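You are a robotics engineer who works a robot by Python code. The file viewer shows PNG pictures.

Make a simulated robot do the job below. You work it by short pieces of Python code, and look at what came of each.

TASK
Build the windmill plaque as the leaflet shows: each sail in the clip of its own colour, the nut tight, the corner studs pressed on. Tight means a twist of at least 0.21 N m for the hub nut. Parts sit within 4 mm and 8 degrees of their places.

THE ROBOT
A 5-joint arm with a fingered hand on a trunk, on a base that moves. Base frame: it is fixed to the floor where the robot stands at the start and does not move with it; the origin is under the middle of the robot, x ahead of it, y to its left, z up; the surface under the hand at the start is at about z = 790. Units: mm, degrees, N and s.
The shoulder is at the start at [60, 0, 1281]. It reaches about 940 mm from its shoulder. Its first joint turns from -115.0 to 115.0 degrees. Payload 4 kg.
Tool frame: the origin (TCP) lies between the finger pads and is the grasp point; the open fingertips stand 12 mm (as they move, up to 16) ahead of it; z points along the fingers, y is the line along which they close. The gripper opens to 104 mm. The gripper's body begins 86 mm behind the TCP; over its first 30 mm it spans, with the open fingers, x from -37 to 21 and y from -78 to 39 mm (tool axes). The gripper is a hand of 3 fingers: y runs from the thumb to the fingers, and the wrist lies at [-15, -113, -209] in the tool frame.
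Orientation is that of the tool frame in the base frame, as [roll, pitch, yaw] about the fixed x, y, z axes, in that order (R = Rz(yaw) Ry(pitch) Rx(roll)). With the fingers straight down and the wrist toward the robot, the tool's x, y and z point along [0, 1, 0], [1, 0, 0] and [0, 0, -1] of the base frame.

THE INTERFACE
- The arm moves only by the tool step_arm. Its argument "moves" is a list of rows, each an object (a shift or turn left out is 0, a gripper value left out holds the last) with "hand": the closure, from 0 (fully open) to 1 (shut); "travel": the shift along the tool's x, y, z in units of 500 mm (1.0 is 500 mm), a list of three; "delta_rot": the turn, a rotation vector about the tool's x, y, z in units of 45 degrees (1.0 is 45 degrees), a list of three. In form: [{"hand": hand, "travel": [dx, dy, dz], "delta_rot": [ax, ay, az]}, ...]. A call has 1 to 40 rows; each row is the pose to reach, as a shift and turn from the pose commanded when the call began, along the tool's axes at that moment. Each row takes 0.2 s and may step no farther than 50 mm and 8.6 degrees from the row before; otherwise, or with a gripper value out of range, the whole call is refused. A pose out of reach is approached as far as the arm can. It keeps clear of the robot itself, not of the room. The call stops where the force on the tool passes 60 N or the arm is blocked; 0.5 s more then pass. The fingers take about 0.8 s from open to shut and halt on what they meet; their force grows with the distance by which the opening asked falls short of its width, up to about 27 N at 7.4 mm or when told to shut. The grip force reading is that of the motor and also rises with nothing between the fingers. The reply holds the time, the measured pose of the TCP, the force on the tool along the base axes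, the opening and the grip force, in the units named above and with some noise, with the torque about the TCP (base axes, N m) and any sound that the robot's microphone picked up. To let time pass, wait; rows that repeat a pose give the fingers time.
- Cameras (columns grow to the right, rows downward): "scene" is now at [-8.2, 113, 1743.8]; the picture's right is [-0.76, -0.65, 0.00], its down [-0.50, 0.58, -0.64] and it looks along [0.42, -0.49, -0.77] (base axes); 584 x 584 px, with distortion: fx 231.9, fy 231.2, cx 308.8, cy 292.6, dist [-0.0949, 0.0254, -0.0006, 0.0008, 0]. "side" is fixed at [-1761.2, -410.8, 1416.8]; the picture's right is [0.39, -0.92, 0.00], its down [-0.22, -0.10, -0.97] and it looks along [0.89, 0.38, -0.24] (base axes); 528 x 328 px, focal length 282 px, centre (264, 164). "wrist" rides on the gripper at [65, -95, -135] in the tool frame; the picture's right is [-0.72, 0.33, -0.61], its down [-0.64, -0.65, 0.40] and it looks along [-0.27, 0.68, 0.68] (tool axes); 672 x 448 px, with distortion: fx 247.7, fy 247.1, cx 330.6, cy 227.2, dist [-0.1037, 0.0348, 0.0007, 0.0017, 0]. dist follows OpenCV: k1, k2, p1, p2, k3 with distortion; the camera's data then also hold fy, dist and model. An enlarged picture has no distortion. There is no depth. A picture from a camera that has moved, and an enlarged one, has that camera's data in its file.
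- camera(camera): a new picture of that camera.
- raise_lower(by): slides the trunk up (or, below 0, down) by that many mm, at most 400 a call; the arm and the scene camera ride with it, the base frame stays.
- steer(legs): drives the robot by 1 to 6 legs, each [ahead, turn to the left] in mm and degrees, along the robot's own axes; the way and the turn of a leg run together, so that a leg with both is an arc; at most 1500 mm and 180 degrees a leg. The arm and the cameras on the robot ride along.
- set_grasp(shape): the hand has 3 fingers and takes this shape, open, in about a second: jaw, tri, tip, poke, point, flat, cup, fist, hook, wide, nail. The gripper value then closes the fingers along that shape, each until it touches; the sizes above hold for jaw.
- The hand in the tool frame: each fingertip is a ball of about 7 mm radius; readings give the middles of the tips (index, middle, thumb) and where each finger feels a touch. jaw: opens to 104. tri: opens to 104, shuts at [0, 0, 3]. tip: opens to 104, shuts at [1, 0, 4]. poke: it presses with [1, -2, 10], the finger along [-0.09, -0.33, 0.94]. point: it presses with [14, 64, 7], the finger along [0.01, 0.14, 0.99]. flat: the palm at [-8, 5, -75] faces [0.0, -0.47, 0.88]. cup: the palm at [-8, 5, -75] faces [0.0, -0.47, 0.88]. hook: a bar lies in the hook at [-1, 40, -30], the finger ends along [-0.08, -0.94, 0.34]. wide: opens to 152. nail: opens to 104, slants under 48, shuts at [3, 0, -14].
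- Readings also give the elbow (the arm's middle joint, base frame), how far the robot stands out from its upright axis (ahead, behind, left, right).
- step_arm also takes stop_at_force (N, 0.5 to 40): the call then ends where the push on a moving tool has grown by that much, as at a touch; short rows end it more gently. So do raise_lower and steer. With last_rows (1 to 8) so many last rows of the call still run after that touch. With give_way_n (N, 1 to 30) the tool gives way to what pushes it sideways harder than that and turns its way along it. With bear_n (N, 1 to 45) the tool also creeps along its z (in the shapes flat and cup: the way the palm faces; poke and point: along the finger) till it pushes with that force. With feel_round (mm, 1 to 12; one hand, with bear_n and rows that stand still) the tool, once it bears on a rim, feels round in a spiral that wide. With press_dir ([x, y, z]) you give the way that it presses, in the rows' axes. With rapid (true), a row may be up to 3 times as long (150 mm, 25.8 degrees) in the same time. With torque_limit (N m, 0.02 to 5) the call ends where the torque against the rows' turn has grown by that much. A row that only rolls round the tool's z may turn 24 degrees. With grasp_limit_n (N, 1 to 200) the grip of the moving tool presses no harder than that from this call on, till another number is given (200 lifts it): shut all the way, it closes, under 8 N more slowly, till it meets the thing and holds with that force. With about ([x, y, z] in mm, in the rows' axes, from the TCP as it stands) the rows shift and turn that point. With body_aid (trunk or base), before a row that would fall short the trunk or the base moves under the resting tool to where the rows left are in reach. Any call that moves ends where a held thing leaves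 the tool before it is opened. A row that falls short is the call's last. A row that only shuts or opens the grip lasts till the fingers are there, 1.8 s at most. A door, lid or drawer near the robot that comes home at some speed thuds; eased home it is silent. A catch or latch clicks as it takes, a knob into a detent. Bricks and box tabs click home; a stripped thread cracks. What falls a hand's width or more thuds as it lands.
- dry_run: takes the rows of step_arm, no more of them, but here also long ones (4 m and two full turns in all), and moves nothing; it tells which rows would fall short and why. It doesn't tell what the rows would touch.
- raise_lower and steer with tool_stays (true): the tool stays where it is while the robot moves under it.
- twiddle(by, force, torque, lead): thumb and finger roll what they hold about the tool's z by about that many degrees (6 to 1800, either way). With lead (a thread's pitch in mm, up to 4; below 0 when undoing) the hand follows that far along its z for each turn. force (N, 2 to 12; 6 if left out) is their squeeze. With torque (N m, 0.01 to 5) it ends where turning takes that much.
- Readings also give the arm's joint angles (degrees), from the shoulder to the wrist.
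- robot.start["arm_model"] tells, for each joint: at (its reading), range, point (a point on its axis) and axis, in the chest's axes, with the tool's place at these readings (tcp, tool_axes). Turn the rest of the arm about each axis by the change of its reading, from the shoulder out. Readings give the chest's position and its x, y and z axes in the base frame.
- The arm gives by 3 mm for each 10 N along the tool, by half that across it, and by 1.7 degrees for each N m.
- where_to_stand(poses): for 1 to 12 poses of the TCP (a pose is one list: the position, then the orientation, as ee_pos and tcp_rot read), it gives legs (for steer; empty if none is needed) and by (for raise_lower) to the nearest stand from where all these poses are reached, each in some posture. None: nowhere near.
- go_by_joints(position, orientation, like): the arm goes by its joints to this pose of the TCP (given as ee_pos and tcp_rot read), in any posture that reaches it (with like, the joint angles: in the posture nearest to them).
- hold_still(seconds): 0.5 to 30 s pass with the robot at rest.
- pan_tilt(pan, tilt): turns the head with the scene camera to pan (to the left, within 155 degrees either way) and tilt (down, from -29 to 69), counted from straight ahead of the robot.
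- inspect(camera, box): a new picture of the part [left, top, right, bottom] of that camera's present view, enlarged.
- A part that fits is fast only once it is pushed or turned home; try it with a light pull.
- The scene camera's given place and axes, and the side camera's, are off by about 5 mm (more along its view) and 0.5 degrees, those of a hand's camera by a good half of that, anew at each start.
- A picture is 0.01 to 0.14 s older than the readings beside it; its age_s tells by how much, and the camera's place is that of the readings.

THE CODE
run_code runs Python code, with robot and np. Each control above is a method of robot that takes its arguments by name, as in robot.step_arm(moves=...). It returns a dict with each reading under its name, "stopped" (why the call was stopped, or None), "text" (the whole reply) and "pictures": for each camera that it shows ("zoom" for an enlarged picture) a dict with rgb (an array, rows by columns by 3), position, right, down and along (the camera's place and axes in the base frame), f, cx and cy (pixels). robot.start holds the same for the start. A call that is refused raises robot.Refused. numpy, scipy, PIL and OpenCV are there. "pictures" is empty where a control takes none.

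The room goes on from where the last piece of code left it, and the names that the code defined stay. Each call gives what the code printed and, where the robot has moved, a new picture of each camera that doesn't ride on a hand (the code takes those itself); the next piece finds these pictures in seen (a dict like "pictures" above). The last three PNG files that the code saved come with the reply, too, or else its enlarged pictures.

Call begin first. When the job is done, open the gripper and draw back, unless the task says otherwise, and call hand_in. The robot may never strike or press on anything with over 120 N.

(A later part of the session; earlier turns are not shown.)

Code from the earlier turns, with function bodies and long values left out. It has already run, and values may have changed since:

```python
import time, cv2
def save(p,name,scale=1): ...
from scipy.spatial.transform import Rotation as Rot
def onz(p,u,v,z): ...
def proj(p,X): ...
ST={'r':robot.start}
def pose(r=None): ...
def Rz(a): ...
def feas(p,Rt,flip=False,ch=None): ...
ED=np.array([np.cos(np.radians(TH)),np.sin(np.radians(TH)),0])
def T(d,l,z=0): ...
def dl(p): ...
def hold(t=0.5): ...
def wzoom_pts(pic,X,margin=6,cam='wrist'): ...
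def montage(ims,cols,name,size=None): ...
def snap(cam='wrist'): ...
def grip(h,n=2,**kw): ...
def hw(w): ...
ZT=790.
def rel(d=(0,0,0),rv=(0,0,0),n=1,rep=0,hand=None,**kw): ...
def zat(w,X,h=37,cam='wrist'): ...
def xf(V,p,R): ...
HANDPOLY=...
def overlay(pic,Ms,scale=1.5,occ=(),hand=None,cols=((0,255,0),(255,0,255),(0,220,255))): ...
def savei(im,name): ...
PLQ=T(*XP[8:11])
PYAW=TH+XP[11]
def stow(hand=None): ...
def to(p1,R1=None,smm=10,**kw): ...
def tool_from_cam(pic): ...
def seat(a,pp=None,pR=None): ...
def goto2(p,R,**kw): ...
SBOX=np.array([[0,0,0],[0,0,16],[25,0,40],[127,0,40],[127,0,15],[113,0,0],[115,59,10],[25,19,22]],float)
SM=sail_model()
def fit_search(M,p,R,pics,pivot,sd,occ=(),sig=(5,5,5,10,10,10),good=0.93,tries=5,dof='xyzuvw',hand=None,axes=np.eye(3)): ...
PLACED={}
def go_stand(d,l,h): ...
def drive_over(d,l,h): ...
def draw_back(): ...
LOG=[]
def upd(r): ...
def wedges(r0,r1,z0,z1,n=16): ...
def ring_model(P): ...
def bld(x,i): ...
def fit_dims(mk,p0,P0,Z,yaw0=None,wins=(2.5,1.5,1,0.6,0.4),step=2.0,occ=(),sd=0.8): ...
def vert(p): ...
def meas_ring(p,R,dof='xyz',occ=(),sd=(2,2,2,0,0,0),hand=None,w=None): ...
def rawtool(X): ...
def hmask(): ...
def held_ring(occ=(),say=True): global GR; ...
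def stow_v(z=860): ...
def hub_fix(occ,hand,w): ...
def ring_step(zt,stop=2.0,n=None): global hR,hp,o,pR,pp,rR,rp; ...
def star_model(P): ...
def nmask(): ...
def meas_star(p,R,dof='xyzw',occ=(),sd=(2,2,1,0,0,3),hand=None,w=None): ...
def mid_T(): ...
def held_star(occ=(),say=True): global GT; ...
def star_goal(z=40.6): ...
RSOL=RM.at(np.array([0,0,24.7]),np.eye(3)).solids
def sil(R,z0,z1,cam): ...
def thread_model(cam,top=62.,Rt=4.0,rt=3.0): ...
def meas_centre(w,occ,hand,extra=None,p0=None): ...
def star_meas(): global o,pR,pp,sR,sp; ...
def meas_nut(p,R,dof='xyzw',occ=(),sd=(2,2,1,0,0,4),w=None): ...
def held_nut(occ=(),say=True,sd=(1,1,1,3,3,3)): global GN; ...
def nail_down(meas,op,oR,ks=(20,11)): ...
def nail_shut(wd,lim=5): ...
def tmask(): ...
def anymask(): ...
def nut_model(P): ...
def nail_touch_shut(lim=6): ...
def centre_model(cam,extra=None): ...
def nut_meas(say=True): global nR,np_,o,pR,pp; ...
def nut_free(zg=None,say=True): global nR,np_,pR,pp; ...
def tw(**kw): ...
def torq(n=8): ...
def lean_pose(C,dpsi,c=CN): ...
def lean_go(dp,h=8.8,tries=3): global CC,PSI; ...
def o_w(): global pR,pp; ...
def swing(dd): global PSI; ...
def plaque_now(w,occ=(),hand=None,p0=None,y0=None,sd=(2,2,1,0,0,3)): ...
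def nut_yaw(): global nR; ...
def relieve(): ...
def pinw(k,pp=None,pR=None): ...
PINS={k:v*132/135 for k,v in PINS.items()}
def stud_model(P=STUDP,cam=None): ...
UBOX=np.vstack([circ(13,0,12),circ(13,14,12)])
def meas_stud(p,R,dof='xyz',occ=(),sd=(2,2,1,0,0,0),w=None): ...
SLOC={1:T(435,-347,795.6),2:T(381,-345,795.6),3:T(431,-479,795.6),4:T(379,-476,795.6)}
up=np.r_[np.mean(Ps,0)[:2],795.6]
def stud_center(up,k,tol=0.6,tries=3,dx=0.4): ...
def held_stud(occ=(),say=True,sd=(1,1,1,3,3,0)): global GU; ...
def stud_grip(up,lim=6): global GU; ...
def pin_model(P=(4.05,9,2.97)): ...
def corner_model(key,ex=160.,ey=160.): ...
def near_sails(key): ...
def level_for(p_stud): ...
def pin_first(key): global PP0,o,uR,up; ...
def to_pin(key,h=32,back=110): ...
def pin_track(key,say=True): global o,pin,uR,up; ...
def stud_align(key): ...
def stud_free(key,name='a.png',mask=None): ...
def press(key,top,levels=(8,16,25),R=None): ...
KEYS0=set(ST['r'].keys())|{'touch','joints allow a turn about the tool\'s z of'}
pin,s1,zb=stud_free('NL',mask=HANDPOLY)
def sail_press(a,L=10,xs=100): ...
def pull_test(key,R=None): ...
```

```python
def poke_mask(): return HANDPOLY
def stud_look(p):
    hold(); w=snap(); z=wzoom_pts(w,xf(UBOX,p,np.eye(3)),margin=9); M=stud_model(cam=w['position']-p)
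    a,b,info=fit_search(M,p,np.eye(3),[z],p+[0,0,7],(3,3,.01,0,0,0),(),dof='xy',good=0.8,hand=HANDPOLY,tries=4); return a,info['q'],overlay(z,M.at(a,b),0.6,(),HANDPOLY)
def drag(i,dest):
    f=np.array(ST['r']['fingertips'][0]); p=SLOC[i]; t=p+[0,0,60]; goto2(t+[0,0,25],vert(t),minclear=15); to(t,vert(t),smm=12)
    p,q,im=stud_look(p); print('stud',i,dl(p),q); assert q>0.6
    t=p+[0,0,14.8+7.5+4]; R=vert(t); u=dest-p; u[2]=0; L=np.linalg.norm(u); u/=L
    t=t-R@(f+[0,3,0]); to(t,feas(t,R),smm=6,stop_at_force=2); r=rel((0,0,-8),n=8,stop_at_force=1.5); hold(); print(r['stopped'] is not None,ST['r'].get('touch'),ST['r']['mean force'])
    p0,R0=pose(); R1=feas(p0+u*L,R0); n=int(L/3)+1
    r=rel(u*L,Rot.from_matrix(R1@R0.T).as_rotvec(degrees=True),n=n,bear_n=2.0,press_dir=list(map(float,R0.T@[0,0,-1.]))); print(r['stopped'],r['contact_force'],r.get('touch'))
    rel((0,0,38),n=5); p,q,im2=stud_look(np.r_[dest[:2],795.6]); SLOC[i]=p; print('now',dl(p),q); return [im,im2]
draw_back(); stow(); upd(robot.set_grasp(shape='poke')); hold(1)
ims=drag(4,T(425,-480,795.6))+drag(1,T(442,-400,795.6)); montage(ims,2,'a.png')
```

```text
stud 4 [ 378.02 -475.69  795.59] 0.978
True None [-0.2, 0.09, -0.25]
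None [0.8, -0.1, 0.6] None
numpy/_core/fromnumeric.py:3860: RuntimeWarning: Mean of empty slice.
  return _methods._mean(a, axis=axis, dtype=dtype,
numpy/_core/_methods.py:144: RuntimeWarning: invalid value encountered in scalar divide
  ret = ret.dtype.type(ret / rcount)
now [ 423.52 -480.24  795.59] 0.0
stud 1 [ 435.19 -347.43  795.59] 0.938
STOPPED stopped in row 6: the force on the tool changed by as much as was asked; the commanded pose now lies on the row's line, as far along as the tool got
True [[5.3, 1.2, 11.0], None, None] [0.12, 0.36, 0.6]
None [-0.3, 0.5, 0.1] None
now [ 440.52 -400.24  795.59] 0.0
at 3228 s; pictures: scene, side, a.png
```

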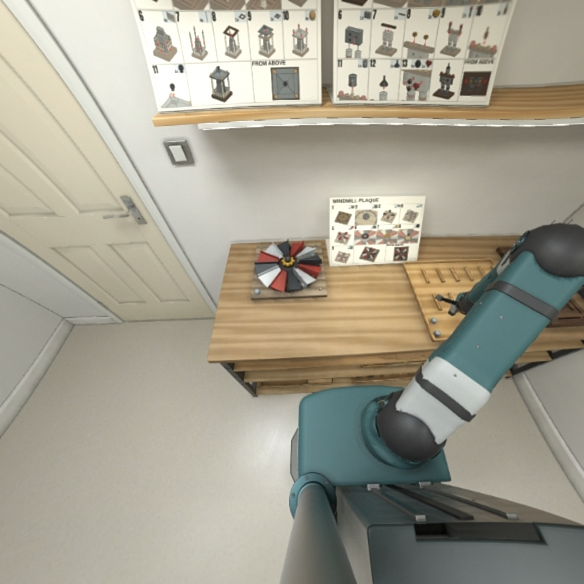

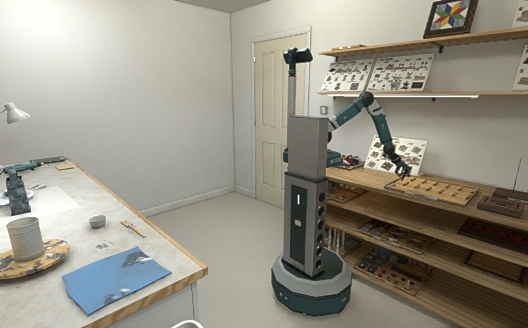

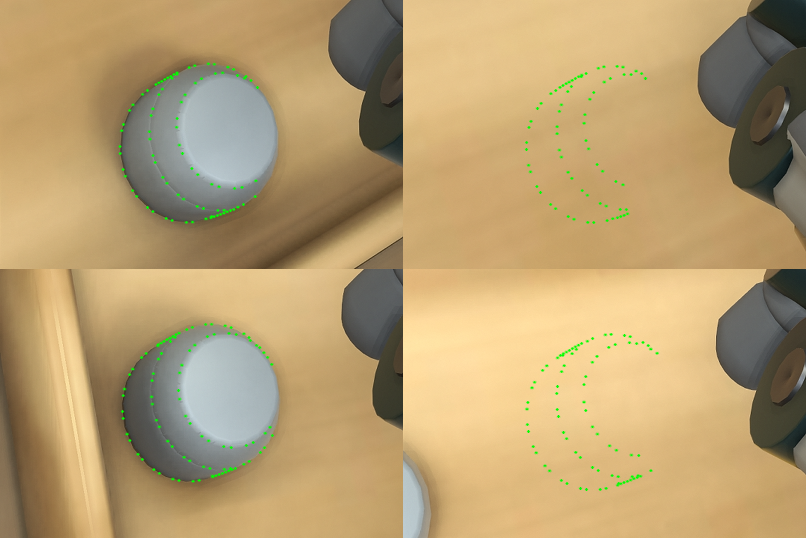

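```python
p=pose()[0]; t=T(420,-420,915); to(t,vert(t),smm=15); hold(); w=snap()
z=wzoom_pts(w,[T(d,l,800) for d in (345,470) for l in (-315,-510)],margin=3); save(z,'a.png',1.4)
for i,p in ((1,T(435,-347,795.6)),(2,T(381,-345,795.6)),(4,T(378,-476,795.6))): print(i,proj(z,p+[0,0,14.8])*1.4)
print([(l[0],l[4],l[5]) for l in LOG[-14:]])
```

```text
1 [[318.67 197.9 ]]
2 [[352.66 403.46]]
4 [[729.81 227.24]]
[(3213.3, None, None), (3214.8, None, None), (3215.3, None, None), (3216.6, None, None), (3217.5, None, None), (3218.0, None, None), (3220.2, None, "stopped in row 6: the force on the tool changed by as much as was asked; the commanded pose now lies on the row's line, as far along as the tool got"), (3221.2, [[4.8, 1.5, 11.2], None, None], "stopped in row 3: the force on the tool changed by as much as was asked; the commanded pose now lies on the row's line, as far along as the tool got"), (3221.7, [[5.3, 1.2, 11.0], None, None], None), (3225.8, None, None), (3227.2, None, None), (3227.7, None, None), (3229.2, None, None), (3229.7, None, None)]
at 3230 s; pictures: scene, side, a.png
```

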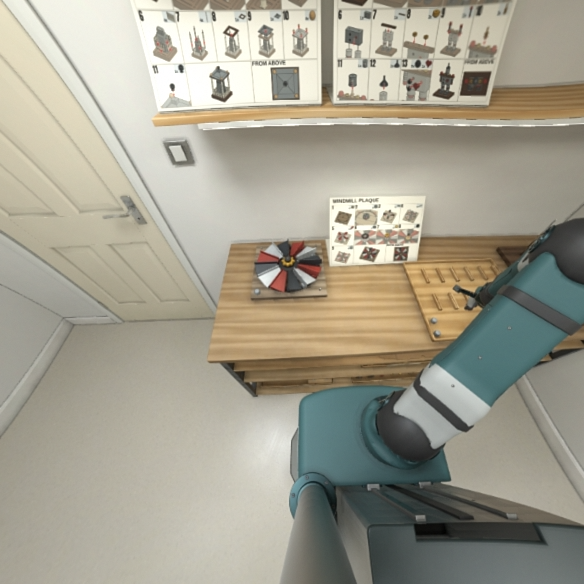

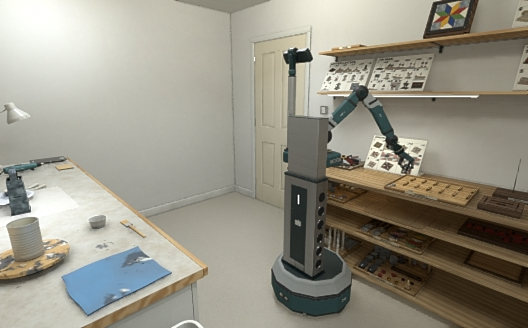

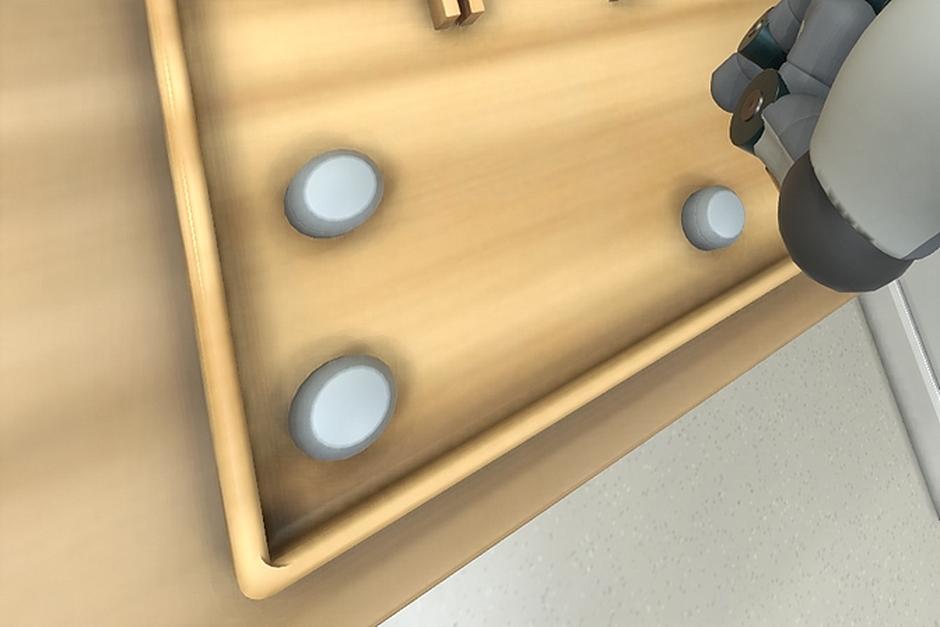

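```python
SLOC[1]=np.r_[onz(z,341/1.4,185/1.4,810.4)[:2],795.6]; SLOC[4]=np.r_[onz(z,721/1.4,212/1.4,810.4)[:2],795.6]; print(dl(SLOC[1]),dl(SLOC[4]))
def drag(i,dest,Fz=3.0):
    f=np.array(ST['r']['fingertips'][0]); p=SLOC[i]; t=p+[0,0,60]; goto2(t+[0,0,25],vert(t),minclear=15); to(t,vert(t),smm=12)
    p,q,im=stud_look(p); print('stud',i,dl(p),q); assert q>0.6
    t=p+[0,0,14.8+8.5+4]; R=vert(t); u=dest-p; u[2]=0; L=np.linalg.norm(u); u/=L
    t=t-R@(f+[0.5,3,0]); to(t+[0,0,6],feas(t,R),smm=8); to(t,feas(t,R),smm=3); r=rel((0,0,-7),n=8,stop_at_force=2.5); hold()
    def load():
        for k in range(4):
            F=ST['r']['mean force'][2]
            if 1.8<F<5: return True
            rel((0,0,np.clip((F-Fz)*0.2,-0.7,0.7))); hold()
        return ST['r']['mean force'][2]>1
    n=int(np.ceil(L/7)); log=[]
    for k in range(n):
        if not load(): print('no load'); break
        p0,R0=pose(); R1=feas(p0+u*L/n,R0); rel(u*L/n,Rot.from_matrix(R1@R0.T).as_rotvec(degrees=True),n=3); hold(); F=np.array(ST['r']['mean force']); log.append((round(F@u,1),round(F[2],1)))
    print(log); p0,R0=pose(); c=p0+R0@(f+[0.5,3,0])
    rel((0,0,45),n=5); p,q,im2=stud_look(np.r_[c[:2],795.6]); print('now',dl(p),q)
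    if q>0.6: SLOC[i]=p
    return [im,im2]
ims=drag(4,T(425,-480,795.6)); montage(ims,2,'a.png')
```

```text
[ 436.72 -352.85  795.6 ] [ 384.64 -474.39  795.6 ]
stud 4 [ 382.35 -476.82  795.6 ] 0.953
no load
[(np.float64(-0.2), np.float64(0.1)), (np.float64(-0.2), np.float64(-0.1))]
now [ 390.   -477.8   795.59] 0.16
at 3251 s; pictures: scene, side, a.png
```

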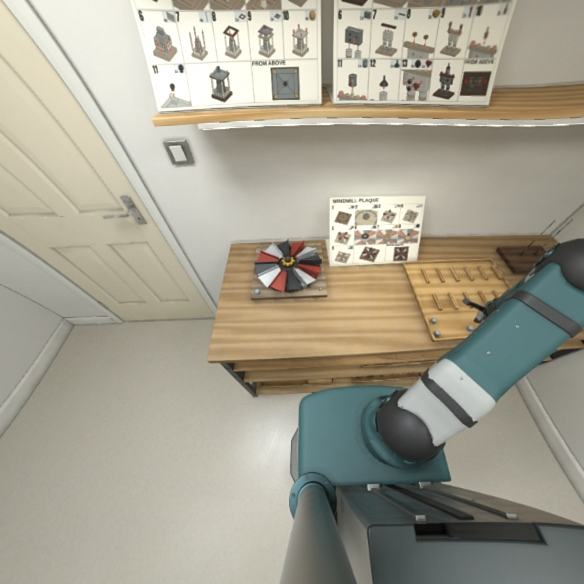

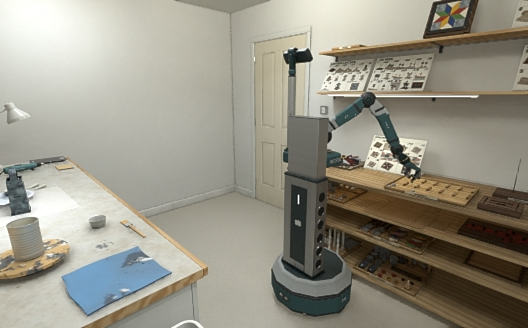

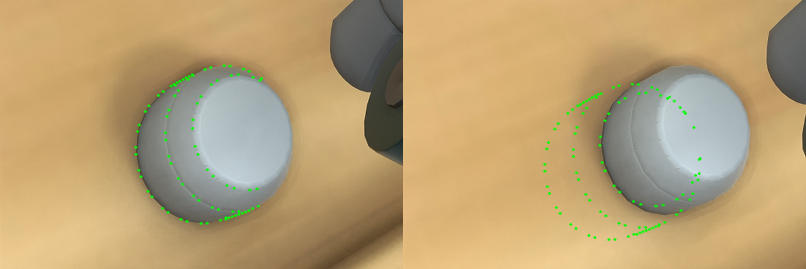

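```python
for u in ((177,0),(222,300),(266,550),(290,560),(550,400),(790,257)): print(u,dl(onz(z,u[0]/1.4,u[1]/1.4,811)))
t=T(420,-420,915); to(t,vert(t),smm=15); hold(); w=snap()
z=wzoom_pts(w,[T(d,l,800) for d in (345,470) for l in (-315,-510)],margin=3)
def find_studs(z):
    im=z['rgb'].astype(int); mk=((im[...,2]>im[...,0]+4)&(im.sum(2)>500)).astype(np.uint8); n,lab,st,cen=cv2.connectedComponentsWithStats(mk); out=[]
    for k in range(1,n):
        X=onz(z,*cen[k],810.2); c=dl(X)
        if st[k,4]>200 and 355<c[0]<480 and -620<c[1]<-325: out.append(np.r_[X[:2],795.6]); print(c,st[k,4])
    return out
S_=find_studs(z); save(z,'a.png',1.0)
```

```text
(177, 0) [ 498.9  -324.33  811.  ]
(222, 300) [ 417.35 -322.86  811.  ]
(266, 550) [ 360.2  -322.97  811.  ]
(290, 560) [ 355.57 -326.88  811.  ]
(550, 400) [ 356.73 -393.07  811.  ]
(790, 257) [ 357.03 -498.91  811.  ]
[ 436.1 -351.6  810.2] 1697
[ 380.5  -343.29  810.2 ] 2238
at 3253 s; pictures: scene, side, a.png
```

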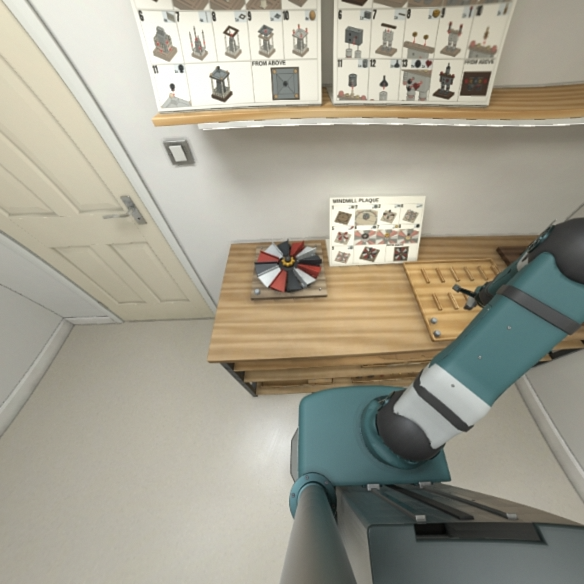

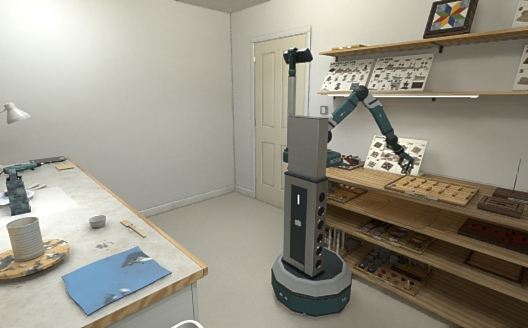

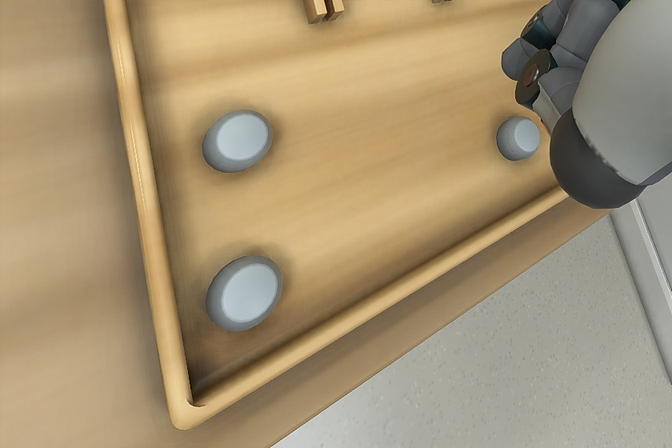

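```python
SLOC[1],SLOC[2]=S_[0],S_[1]; SLOC[4]=np.r_[onz(z,522,133,810.2)[:2],795.6]; print(dl(SLOC[4]))
def drag(i,dest,Fz=6.0):
    f=np.array(ST['r']['fingertips'][0]); p=SLOC[i]; t=p+[0,0,60]; goto2(t+[0,0,25],vert(t),minclear=15); to(t,vert(t),smm=12)
    p,q,im=stud_look(p); print('stud',i,dl(p),q); assert q>0.6
    t=p+[0,0,14.8+8.5+4]; R=vert(t); u=dest-p; u[2]=0; L=np.linalg.norm(u); u/=L
    t=t-R@(f+[0.5,3,0])-u*2.5; to(t+[0,0,6],feas(t,R),smm=8); to(t,feas(t,R),smm=3); r=rel((0,0,-7),n=8,stop_at_force=3); hold()
    def load():
        for k in range(5):
            F=ST['r']['mean force'][2]
            if 4.5<F<8.5: return True
            rel((0,0,np.clip((F-Fz)*0.2,-0.8,0.8))); hold()
        return ST['r']['mean force'][2]>3
    n=int(np.ceil(L/6)); log=[]
    for k in range(n):
        if not load(): print('no load'); break
        p0,R0=pose(); R1=feas(p0+u*L/n,R0); rel(u*L/n,Rot.from_matrix(R1@R0.T).as_rotvec(degrees=True),n=3); hold(); F=np.array(ST['r']['mean force']); log.append((float(round(F@u,1)),float(round(F[2],1))))
    print(log); p0,R0=pose(); c=p0+R0@(f+[0.5,3,0])
    rel((0,0,8),n=3); rel((0,0,50),n=4); hold(); w=snap(); z=zat(w,np.r_[c[:2],800],h=60); S=find_studs(z)
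    p=min(S,key=lambda s:np.linalg.norm(s[:2]-c[:2])); p,q,im2=stud_look(p); print('now',dl(p),q)
    if q>0.6: SLOC[i]=p
    return [im,z['rgb'][::2,::2].copy()]
ims=drag(1,T(445,-402,795.6)); montage(ims,2,'a.png')
```

```text
[ 392.06 -485.24  795.6 ]
stud 1 [ 435.35 -352.56  795.59] 0.975
no load
[(-1.5, 5.9), (-0.1, 1.0), (-2.0, 7.5), (-0.2, -0.1)]
[ 450.36 -387.39  810.2 ] 3346
now [ 450.58 -388.58  795.6 ] 0.978
at 3278 s; pictures: scene, side, a.png
```

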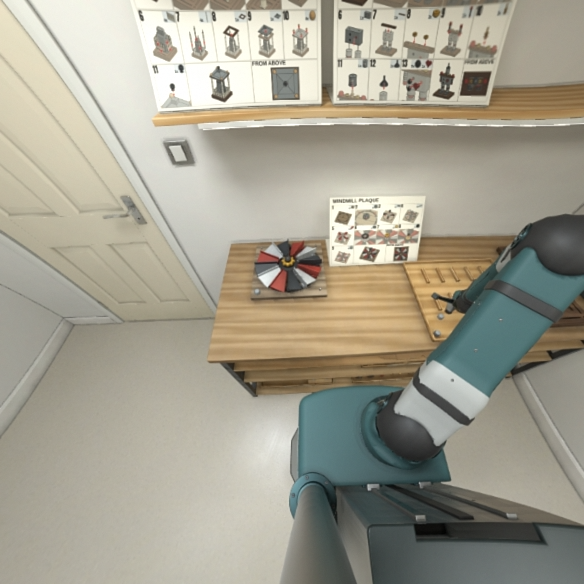

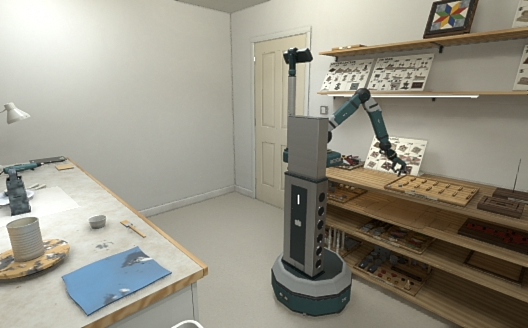

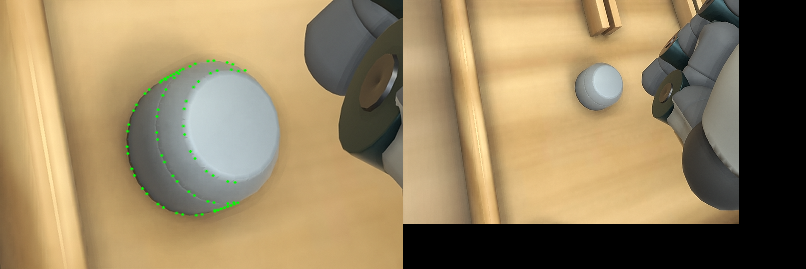

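```python
ims=drag(2,T(400,-375,795.6)); montage(ims,2,'a.png')
```

```text
stud 2 [ 380.39 -344.7   795.59] 0.952
no load
[]
[ 383.79 -349.87  810.2 ] 3130
now [ 383.77 -350.14  795.6 ] 0.962
at 3293 s; pictures: scene, side, a.png
```

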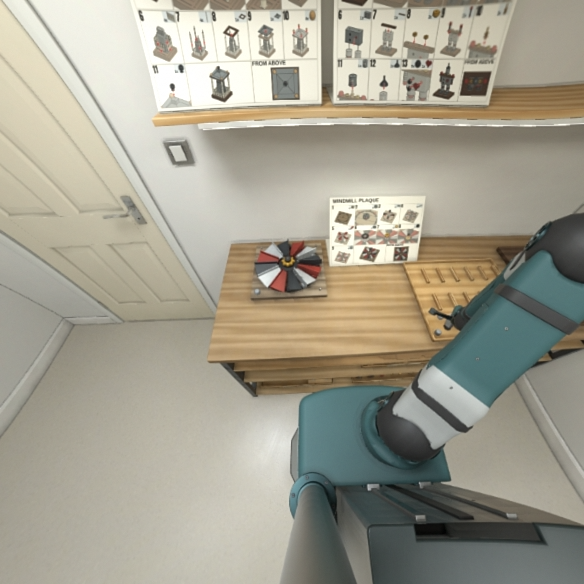

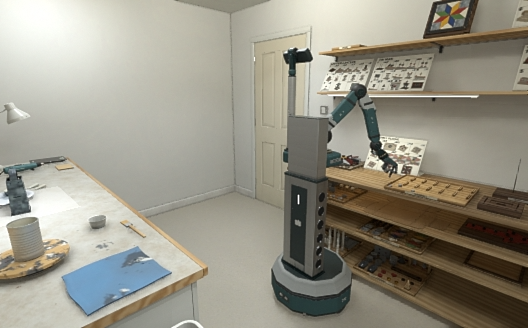

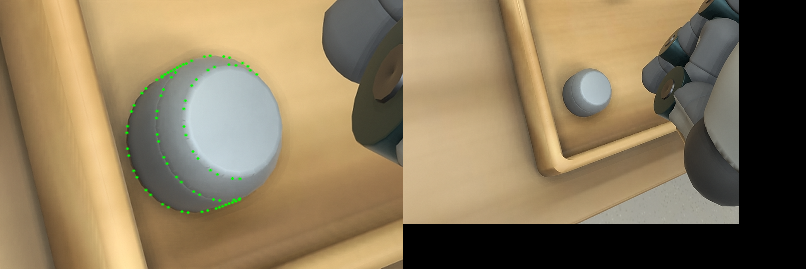

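```python
def push(i,dest,seg=16):
    f=np.array(ST['r']['fingertips'][0]); ims=[]
    for k in range(5):
        p=SLOC[i]; u=dest-p; u[2]=0; L=np.linalg.norm(u); u/=L
        if L<6: break
        t=p-u*22.5+[0,0,11.5]; R=vert(t); t=t-R@f; R=feas(t,R); to(t+[0,0,30],R,smm=12); r=to(t,R,smm=3,stop_at_force=2.2)
        if r['stopped']: print('met something',pose()[0][2]-t[2],r.get('touch'))
        r=rel(u*(min(seg,L)+3),n=8,stop_at_force=3); print(r['stopped'] is not None,r.get('touch')); rel(-u*3+[0,0,4],n=2); rel((0,0,50),n=4)
        hold(); w=snap(); c=p+u*min(seg,L); z=zat(w,c+[0,0,5],h=60); S=find_studs(z); p=min(S,key=lambda s:np.linalg.norm(s[:2]-c[:2])); p,q,im=stud_look(p); print('now',dl(p),q); assert q>0.6; SLOC[i]=p
    return z
z=push(2,T(408,-385,795.6)); save(z,'a.png',0.8)
```

```text
False None
[ 446.66 -385.48  810.2 ] 1681
[ 391.83 -360.44  810.2 ] 3262
now [ 391.74 -361.01  795.59] 0.93
False None
[ 450.08 -385.03  810.2 ] 3178
[ 401.99 -372.57  810.2 ] 3535
now [ 402.01 -373.66  795.59] 0.976
False None
[ 450.79 -386.98  810.2 ] 3039
[ 408.58 -383.62  810.2 ] 3342
now [ 408.69 -384.46  795.6 ] 0.949
at 3318 s; pictures: scene, side, a.png
```

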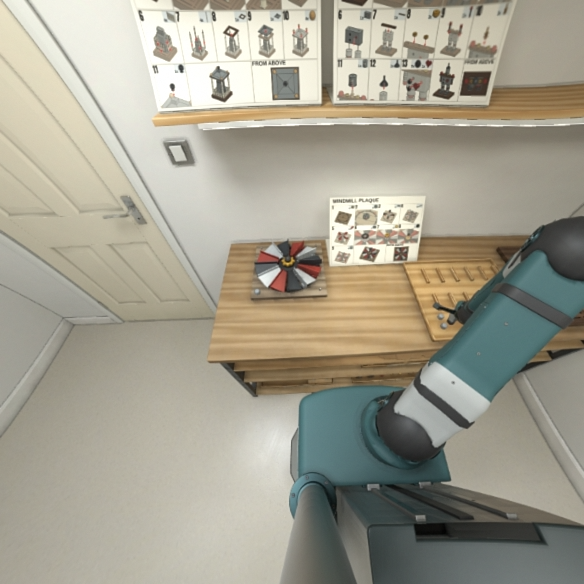

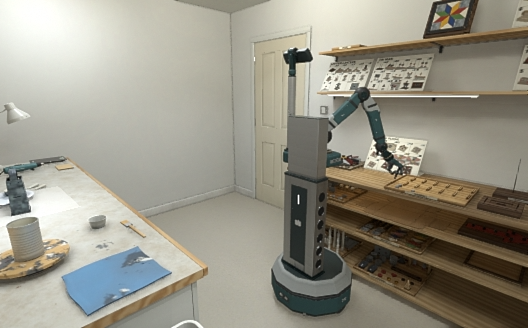

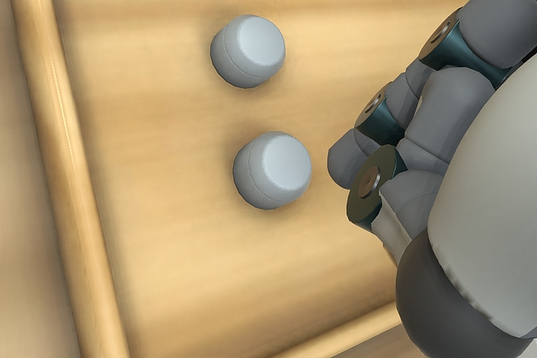

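```python
p=SLOC[4]; t=p+[0,0,75]; to(t,vert(t),smm=15); p,q,im=stud_look(p); print(dl(p),q); SLOC[4]=p
z=push(4,p+ED*15)
def fetch(i):
    p=pose()[0]
    if p[2]<880: to([p[0],p[1],890],smm=15)
    if ST['r']['shape']!='nail': upd(robot.set_grasp(shape='nail'))
    grip(hw(33),n=3)
    up,uR,z=nail_down(meas_stud,SLOC[i],np.eye(3),ks=()); return stud_grip(up)
o=fetch(4)
```

```text
[ 389.5  -488.49  795.6 ] 0.979
False None
[ 402.62 -487.32  810.2 ] 3705
now [ 402.74 -488.08  795.6 ] 0.962
[ 403.99 -488.55  795.18] 0.941
0.971 off [-2.92  2.89 27.3 ] [0.23, -0.28, 0.15] None
0.951 off [ 0.73 -0.15  0.65] [0.07, -0.32, 0.17] None
0.976 off [ 0.76 -0.21  0.67] [-0.15, -0.21, -0.11] None
0.927 off [-0.67 -0.06  0.49] [0.18, -0.08, -0.05] None
True [-0.18, 0.69, 0.5] [[5.5, 20.3, -6.3], None, None]
[-0.09, 0.15, 2.55] 17.9 5.8 [[3.1, 16.6, -15.0], [-8.6, -3.0, -59.3], [2.7, -15.9, -14.9]] [[1.2, 11.3, -10.8], None, [2.5, -11.9, -14.7]]
0.912 [ 1.63 -0.02 -5.99] [-1.27 -0.37  8.96]
stud q 0.914 in tool [ 2.12 -0.97 -6.68] axis [ 0.    0.05 -1.  ] tilt [ 0.6 -2.8] w 17.7 gf 5.9 F [-0.03, -0.18, 0.06] [[1.8, 10.6, -11.9], None, [2.0, -10.7, -14.5]]
stud q 0.917 in tool [ 1.98 -1.2  -6.79] axis [ 0.    0.04 -1.  ] tilt [ 0.4 -2.3] w 18.0 gf 5.8 F [0.24, -0.15, -0.19] [[0.0, 10.6, -11.4], None, [3.5, -12.6, -15.4]]
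at 3352 s; pictures: scene, side, a.png
```

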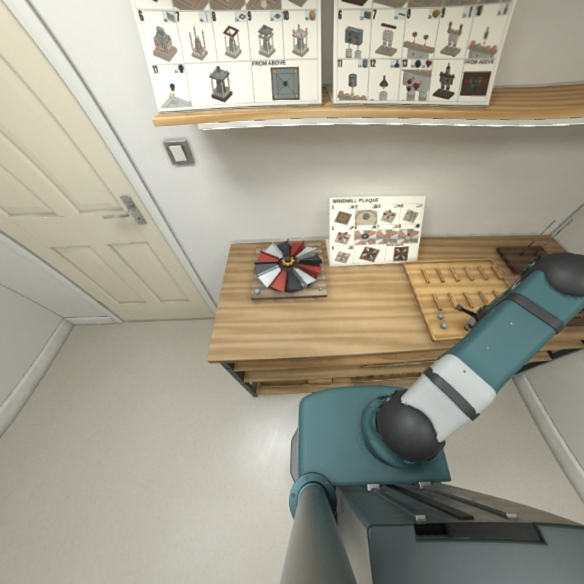

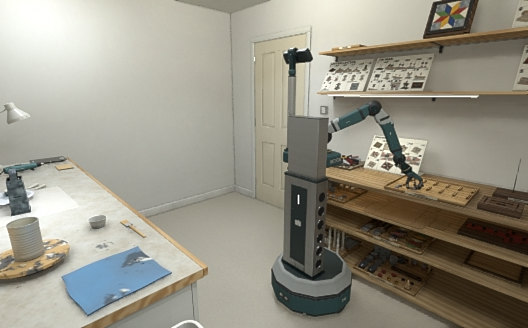

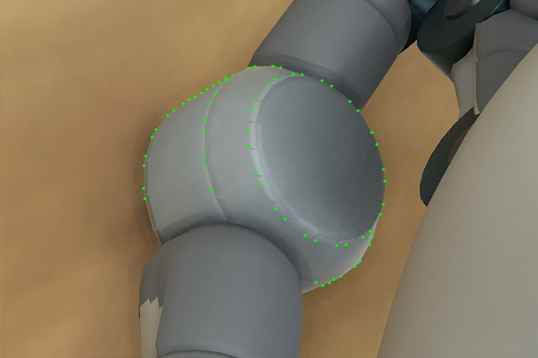

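```python
rel((0,0,22),n=3); stow_v(835); drive_over(11,460,-20); o=held_stud()
to_pin('NR'); pin=pin_first('NR')
```

```text
base [ 13.3 465.6 -19.5]
stud q 0.917 in tool [ 3.25 -0.59 -7.27] axis [-0.07  0.07 -0.99] tilt [-0.3 -6. ] w 16.0 gf 6.1 F [-0.11, -0.23, 0.34] [[2.7, 12.0, -13.2], None, [3.6, -11.1, -15.4]]
pin [-132.48 -130.01   -0.01] 47 50 edges [159.32 159.  ] 80 86 stud-pin [ 0.88 -3.92 32.33] tilt [-2.1 -3.6]
at 3398 s; pictures: scene, side, a.png
```

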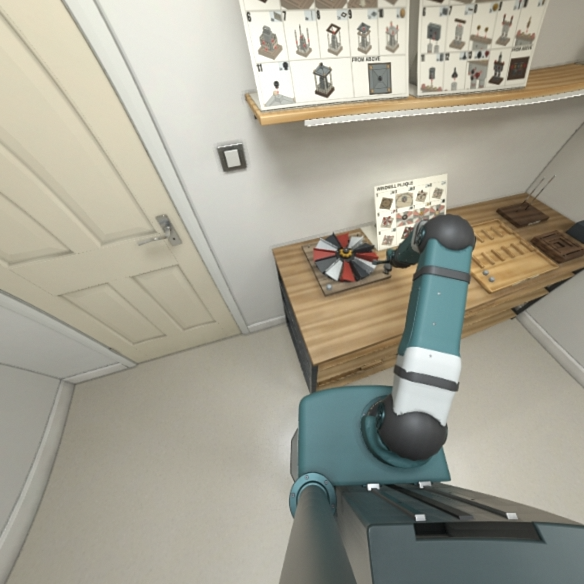

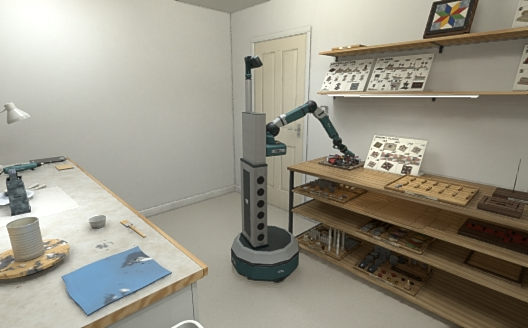

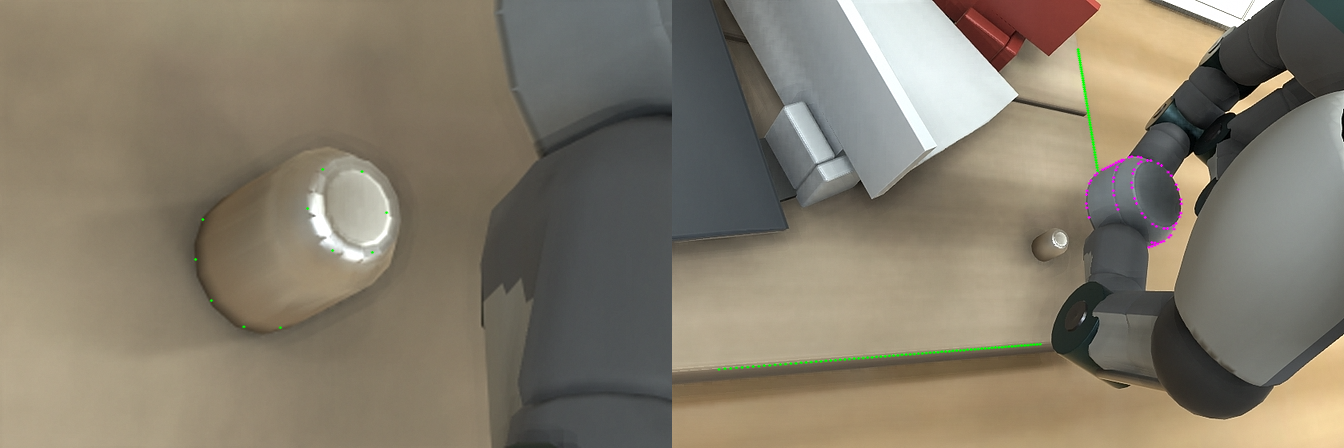

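```python
def stud_insert(key):
    if not stud_align(key): return False
    r=rel((0,0,-13),n=17,stop_at_force=2.0); pin_track(key)
    for k in range(3):
        h=(up-pin)[2]
        if h<1.5: return True
        F=np.array(ST['r']['mean force']); F[2]=0; e=(pin-up); e[2]=0
        d=F*0.5 if (h<8 and np.linalg.norm(F)>0.6) else e*0.8
        r=rel(d+[0,0,-1.0],n=4,rep=5,bear_n=3); pin_track(key)
    return (up-pin)[2]<1.5
ok=stud_insert('NR'); print(ok)
```

```text
stud-pin [-0.83 -1.4  10.51] tilt [-0.7 -4.5] q 0.917 83 87 F [0.2, 0.06, 0.02] in tool [ 3.21 -1.15 -7.7 ] w 16.5
stud-pin [ 0.06  0.16 12.3 ] tilt [-2.2 -3.9] q 0.944 80 83 F [0.32, 0.23, -0.17] in tool [ 3.04 -0.7  -7.35] w 16.5
stud-pin [-0.23  1.47  9.03] tilt [-0.6  3. ] q 0.919 75 77 F [0.23, 0.05, 1.26] in tool [ 2.66 -0.77 -8.38] w 16.3
stud-pin [ 0.14 -0.89  0.82] tilt [0.3 2.9] q 0.919 69 72 F [-0.08, 0.0, 2.03] in tool [ 2.39 -0.58 -8.2 ] w 16.3
True
at 3408 s; pictures: scene, side, a.png
```

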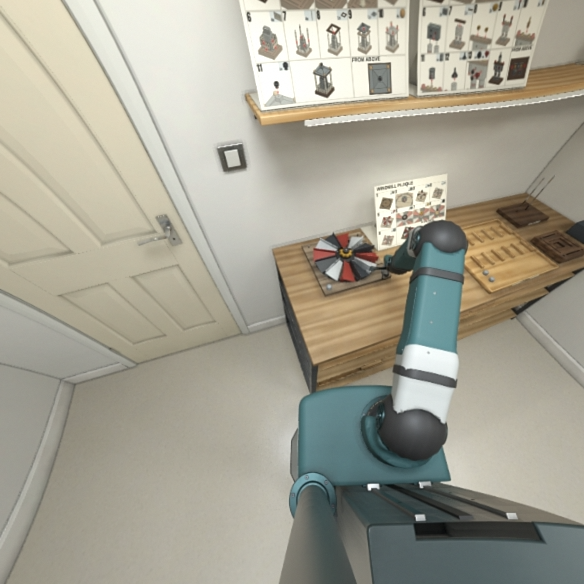

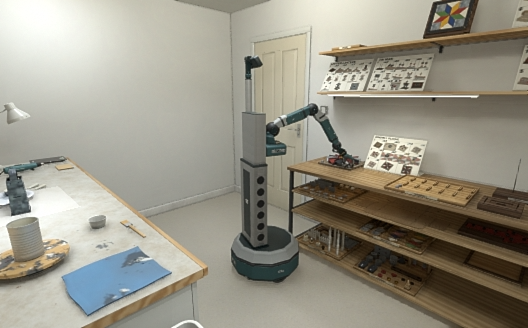

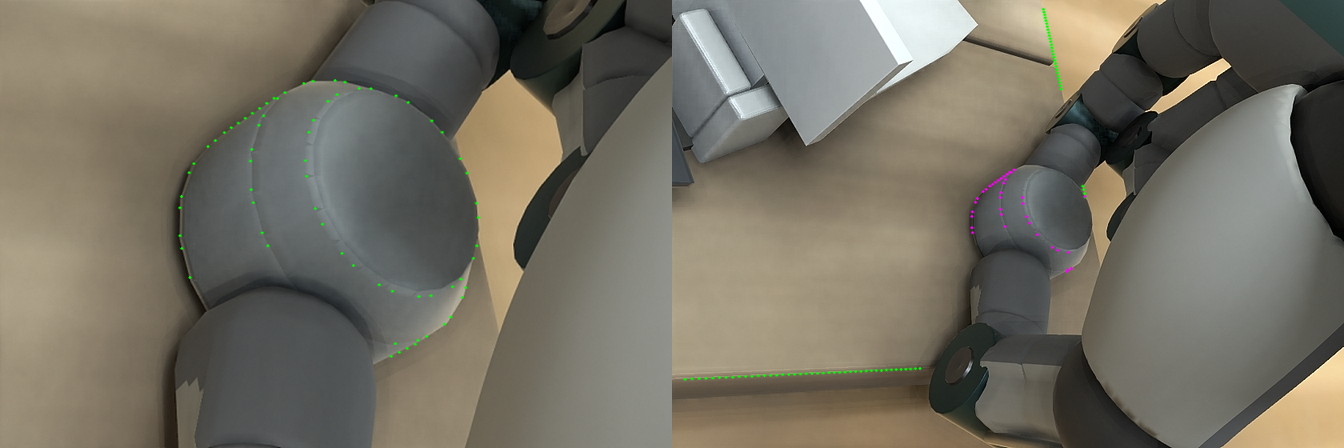

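```python
def let_go_press(key,R=None,wd=30):
    rel((0,0,0.8)); grip(hw(wd),n=3); r=rel((0,0,35),n=6,stop_at_force=3); print(r['stopped'])
    pin,s1,zb=stud_free(key); rel((0,0,45),n=4); upd(robot.set_grasp(shape='poke')); hold(1)
    n0=len(LOG); press(key,np.r_[s1[:2],PLQ[2]+14.8],levels=(10,20),R=R); print('sounds',[l[6] for l in LOG[n0:] if l[6]])
    return stud_free(key,mask=HANDPOLY)
let_go_press('NR');
```

```text
None
NR height on axis -0.05 0.842 free fit [ 1.01 -1.59 -2.36] 78 86 edges 109 116
off [ 1.07  0.53 13.64]
SOUND 3421.1 ['heard: snap']
touch True [[3.7, 4.3, 11.1], None, None] [-0.03, -0.33, 0.48]
10 F [0.21, -0.52, 9.83] dz -0.4 [2.7, 0.2, 2.7] [[4.3, 3.1, 10.6], None, None] None []
20 F [2.71, -7.12, 17.55] dz -1.7 [3.0, -2.2, 1.5] [[5.4, 0.6, 9.5], None, None] None []
sounds [['heard: snap']]
NR height on axis -0.42 0.906 free fit [ 0.26 -0.5  -1.37] 105 120 edges 135 142
at 3430 s; pictures: scene, side, b.png, a.png
```

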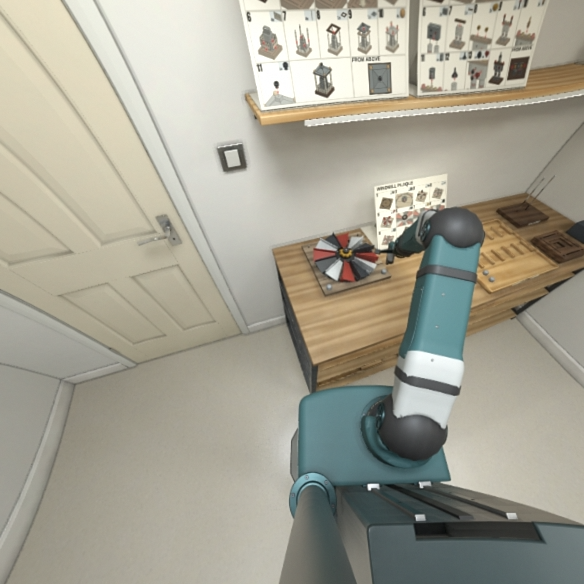

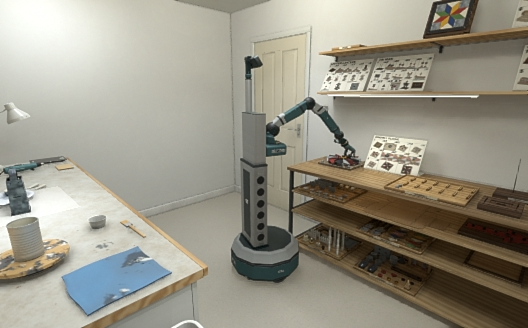

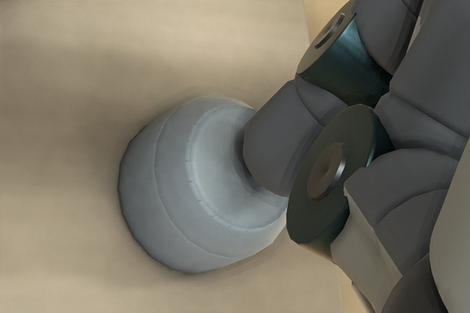

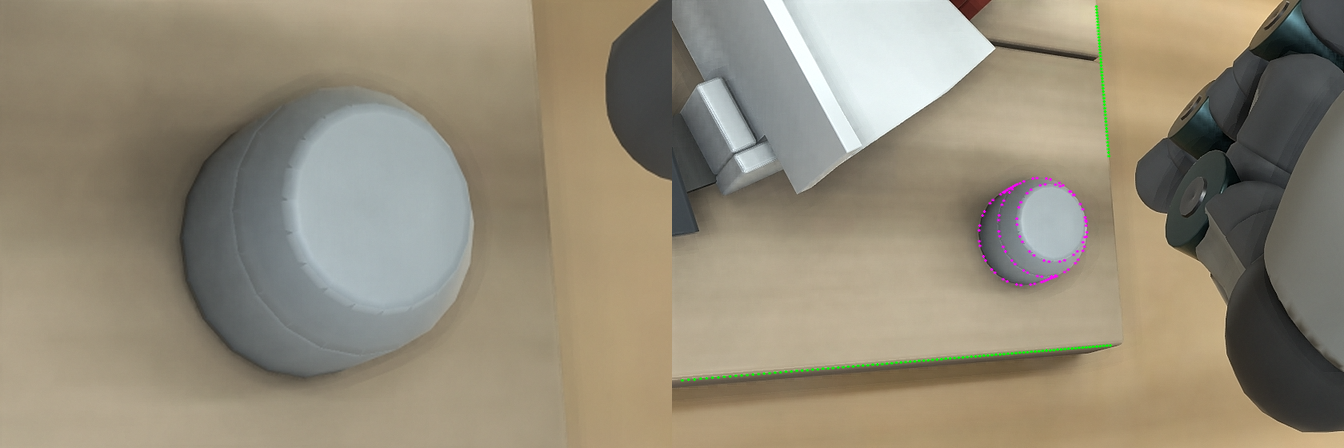

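```python
draw_back(); stow(); go_stand(6,-10,-5)
o=fetch(1)
rel((0,0,22),n=3); stow_v(835)
SPOTW=T(470,290,ZT)
p,R=level_for(SPOTW+[0,0,40]); goto2(p,R,minclear=12,smm=22,sdeg=3.5); o=held_stud(); p,R=level_for(SPOTW+[0,0,6]); to(p,R,smm=8)
r=rel((0,0,-10),n=12,stop_at_force=1.5); print(r['stopped'] is not None); o=held_stud(); grip(hw(33),n=3); rel((0,0,35),n=5)
up,uR,info,z,w=meas_stud(np.r_[o[0][:2],ZT],np.eye(3)); print(dl(up),info['q']); SLOC[1]=np.r_[up[:2],ZT]
savei(overlay(z,info['M'],0.8,(),tmask()),'a.png')
```

```text
base [  6.  -13.8  -4. ] [-1.1, -13.1, -26.0] [0.4, -15.0, 1144.2] t 3449.5
[ 450.58 -390.09  795.52] 0.944
0.972 off [-0.26  1.66 29.65] [0.18, -0.07, 0.32] None
0.933 off [-0.6  -0.12 -1.95] [-0.16, 0.19, -0.07] None
0.93 off [-0.67 -0.25  0.42] [0.06, 0.09, 0.1] None
0.933 off [ 0.69 -0.18  0.28] [0.03, -0.25, 0.22] None
True [-0.09, 0.61, 1.06] [[5.8, 19.8, -6.5], None, None]
[-0.36, 0.35, 3.68] 17.7 5.7 [[3.9, 15.7, -14.1], [-9.4, -2.6, -57.6], [1.9, -18.0, -14.7]] [[5.0, 12.0, -9.5], None, [5.3, -13.2, -12.1]]
0.944 [ 4.84 -1.03 -6.07] [1.94 0.12 8.33]
stud q 0.943 in tool [ 4.7  -0.77 -5.66] axis [ 0.02 -0.01 -1.  ] tilt [1.  1.1] w 17.5 gf 5.9 F [-0.02, -0.06, -0.22] [[5.2, 11.4, -11.2], None, [5.2, -13.7, -12.7]]
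stud q 0.914 in tool [ 4.05 -0.03 -5.16] axis [ 0.04 -0.   -1.  ] tilt [1.7 1.1] w 17.7 gf 5.9 F [-0.02, 0.12, -0.1] [[4.4, 10.7, -11.0], None, [4.4, -12.4, -11.6]]
stud q 0.914 in tool [ 4.34 -0.2  -5.38] axis [ 0.04  0.   -1.  ] tilt [-0.4  2.2] w 17.6 gf 6.0 F [0.02, 0.26, 0.06] [[5.4, 11.1, -10.8], None, [4.6, -12.4, -12.3]]
True
stud q 0.971 in tool [ 5.14 -0.85 -6.35] axis [ 0.02  0.02 -1.  ] tilt [0.9 1.3] w 17.7 gf 5.3 F [-0.57, -0.15, 0.77] [[5.4, 12.7, -11.0], None, [4.8, -12.3, -11.4]]
[468.48 288.64 789.33] 0.957
at 3491 s; pictures: scene, side, a.png
```

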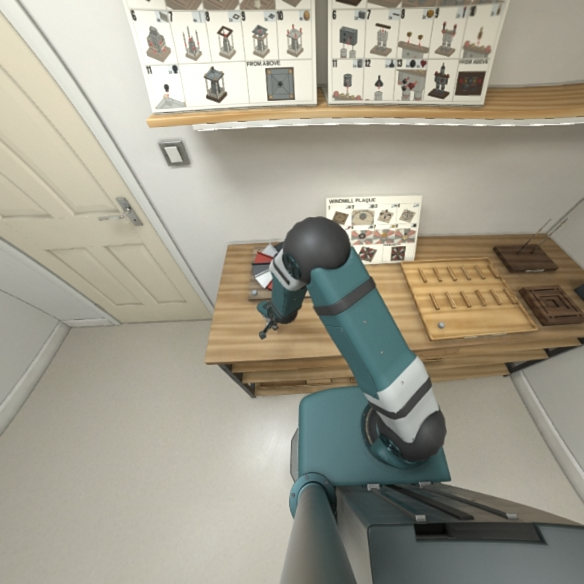

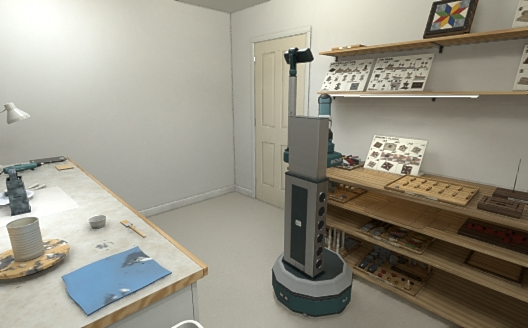

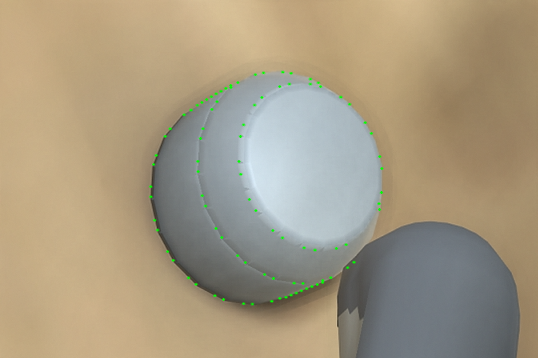

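```python
p=pose()[0]; to([p[0],p[1],900],smm=15); stow(); o=fetch(2)
rel((0,0,22),n=3); stow_v(835)
SPOTW=T(395,250,ZT)
p,R=level_for(SPOTW+[0,0,40]); goto2(p,R,minclear=12,smm=22,sdeg=3.5); o=held_stud(); p,R=level_for(SPOTW+[0,0,6]); to(p,R,smm=8)
r=rel((0,0,-10),n=12,stop_at_force=1.5); print(r['stopped'] is not None); o=held_stud(); grip(hw(33),n=3); rel((0,0,35),n=5)
up,uR,info,z,w=meas_stud(np.r_[o[0][:2],ZT],np.eye(3)); print(dl(up),info['q']); SLOC[2]=np.r_[up[:2],ZT]
savei(overlay(z,info['M'],0.8,(),tmask()),'a.png')
p=pose()[0]; to([p[0],p[1],915],smm=15); stow(); go_stand(490,812,-70)
```

```text
[ 409.4  -385.34  795.72] 0.95
0.95 off [ 0.31  0.44 28.03] [0.13, -0.22, 0.0] None
0.932 off [ 0.3   0.15 -0.19] [0.11, -0.2, -0.15] None
True [-0.45, -0.41, 1.75] [[5.5, 19.6, -6.3], None, None]
[-1.0, 0.55, 2.88] 16.8 5.9 [[3.0, 14.4, -13.6], [-9.0, -1.8, -57.1], [3.0, -18.6, -15.7]] [[1.6, 11.1, -10.5], None, [2.4, -11.8, -12.9]]
0.946 [ 2.38 -0.23 -5.33] [-0.62  1.87  9.32]
stud q 0.865 in tool [ 2.64 -0.74 -5.67] axis [-0.01  0.03 -1.  ] tilt [ 0.5 -1.9] w 16.6 gf 6.1 F [0.06, -0.23, -0.02] [[1.6, 10.8, -13.7], None, [0.4, -12.3, -12.8]]
stud q 0.838 in tool [ 2.51 -0.54 -5.55] axis [-0.    0.02 -1.  ] tilt [ 0.3 -1.2] w 16.7 gf 5.9 F [0.33, -0.1, -0.27] [[1.6, 10.2, -11.7], None, [1.2, -11.5, -13.0]]
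stud q 0.919 in tool [ 3.13 -0.91 -5.92] axis [-0.02  0.01 -1.  ] tilt [-0.2 -1.3] w 16.6 gf 5.2 F [-0.16, -0.05, 0.06] [[1.9, 10.0, -12.6], None, [1.8, -12.4, -14.4]]
True
stud q 0.914 in tool [ 2.98 -1.27 -6.33] axis [-0.01  0.02 -1.  ] tilt [ 1.  -0.5] w 16.7 gf 5.4 F [-0.08, -0.02, 1.02] [[1.0, 10.6, -11.9], None, [2.3, -12.9, -14.2]]
[395.7  248.2  788.57] 0.976
base [486.8 810.3 -71. ] [757.5, 569.9, -93.1] [754.9, 568.9, 1143.3] t 3563.8
at 3564 s; pictures: scene, side, a.png
```

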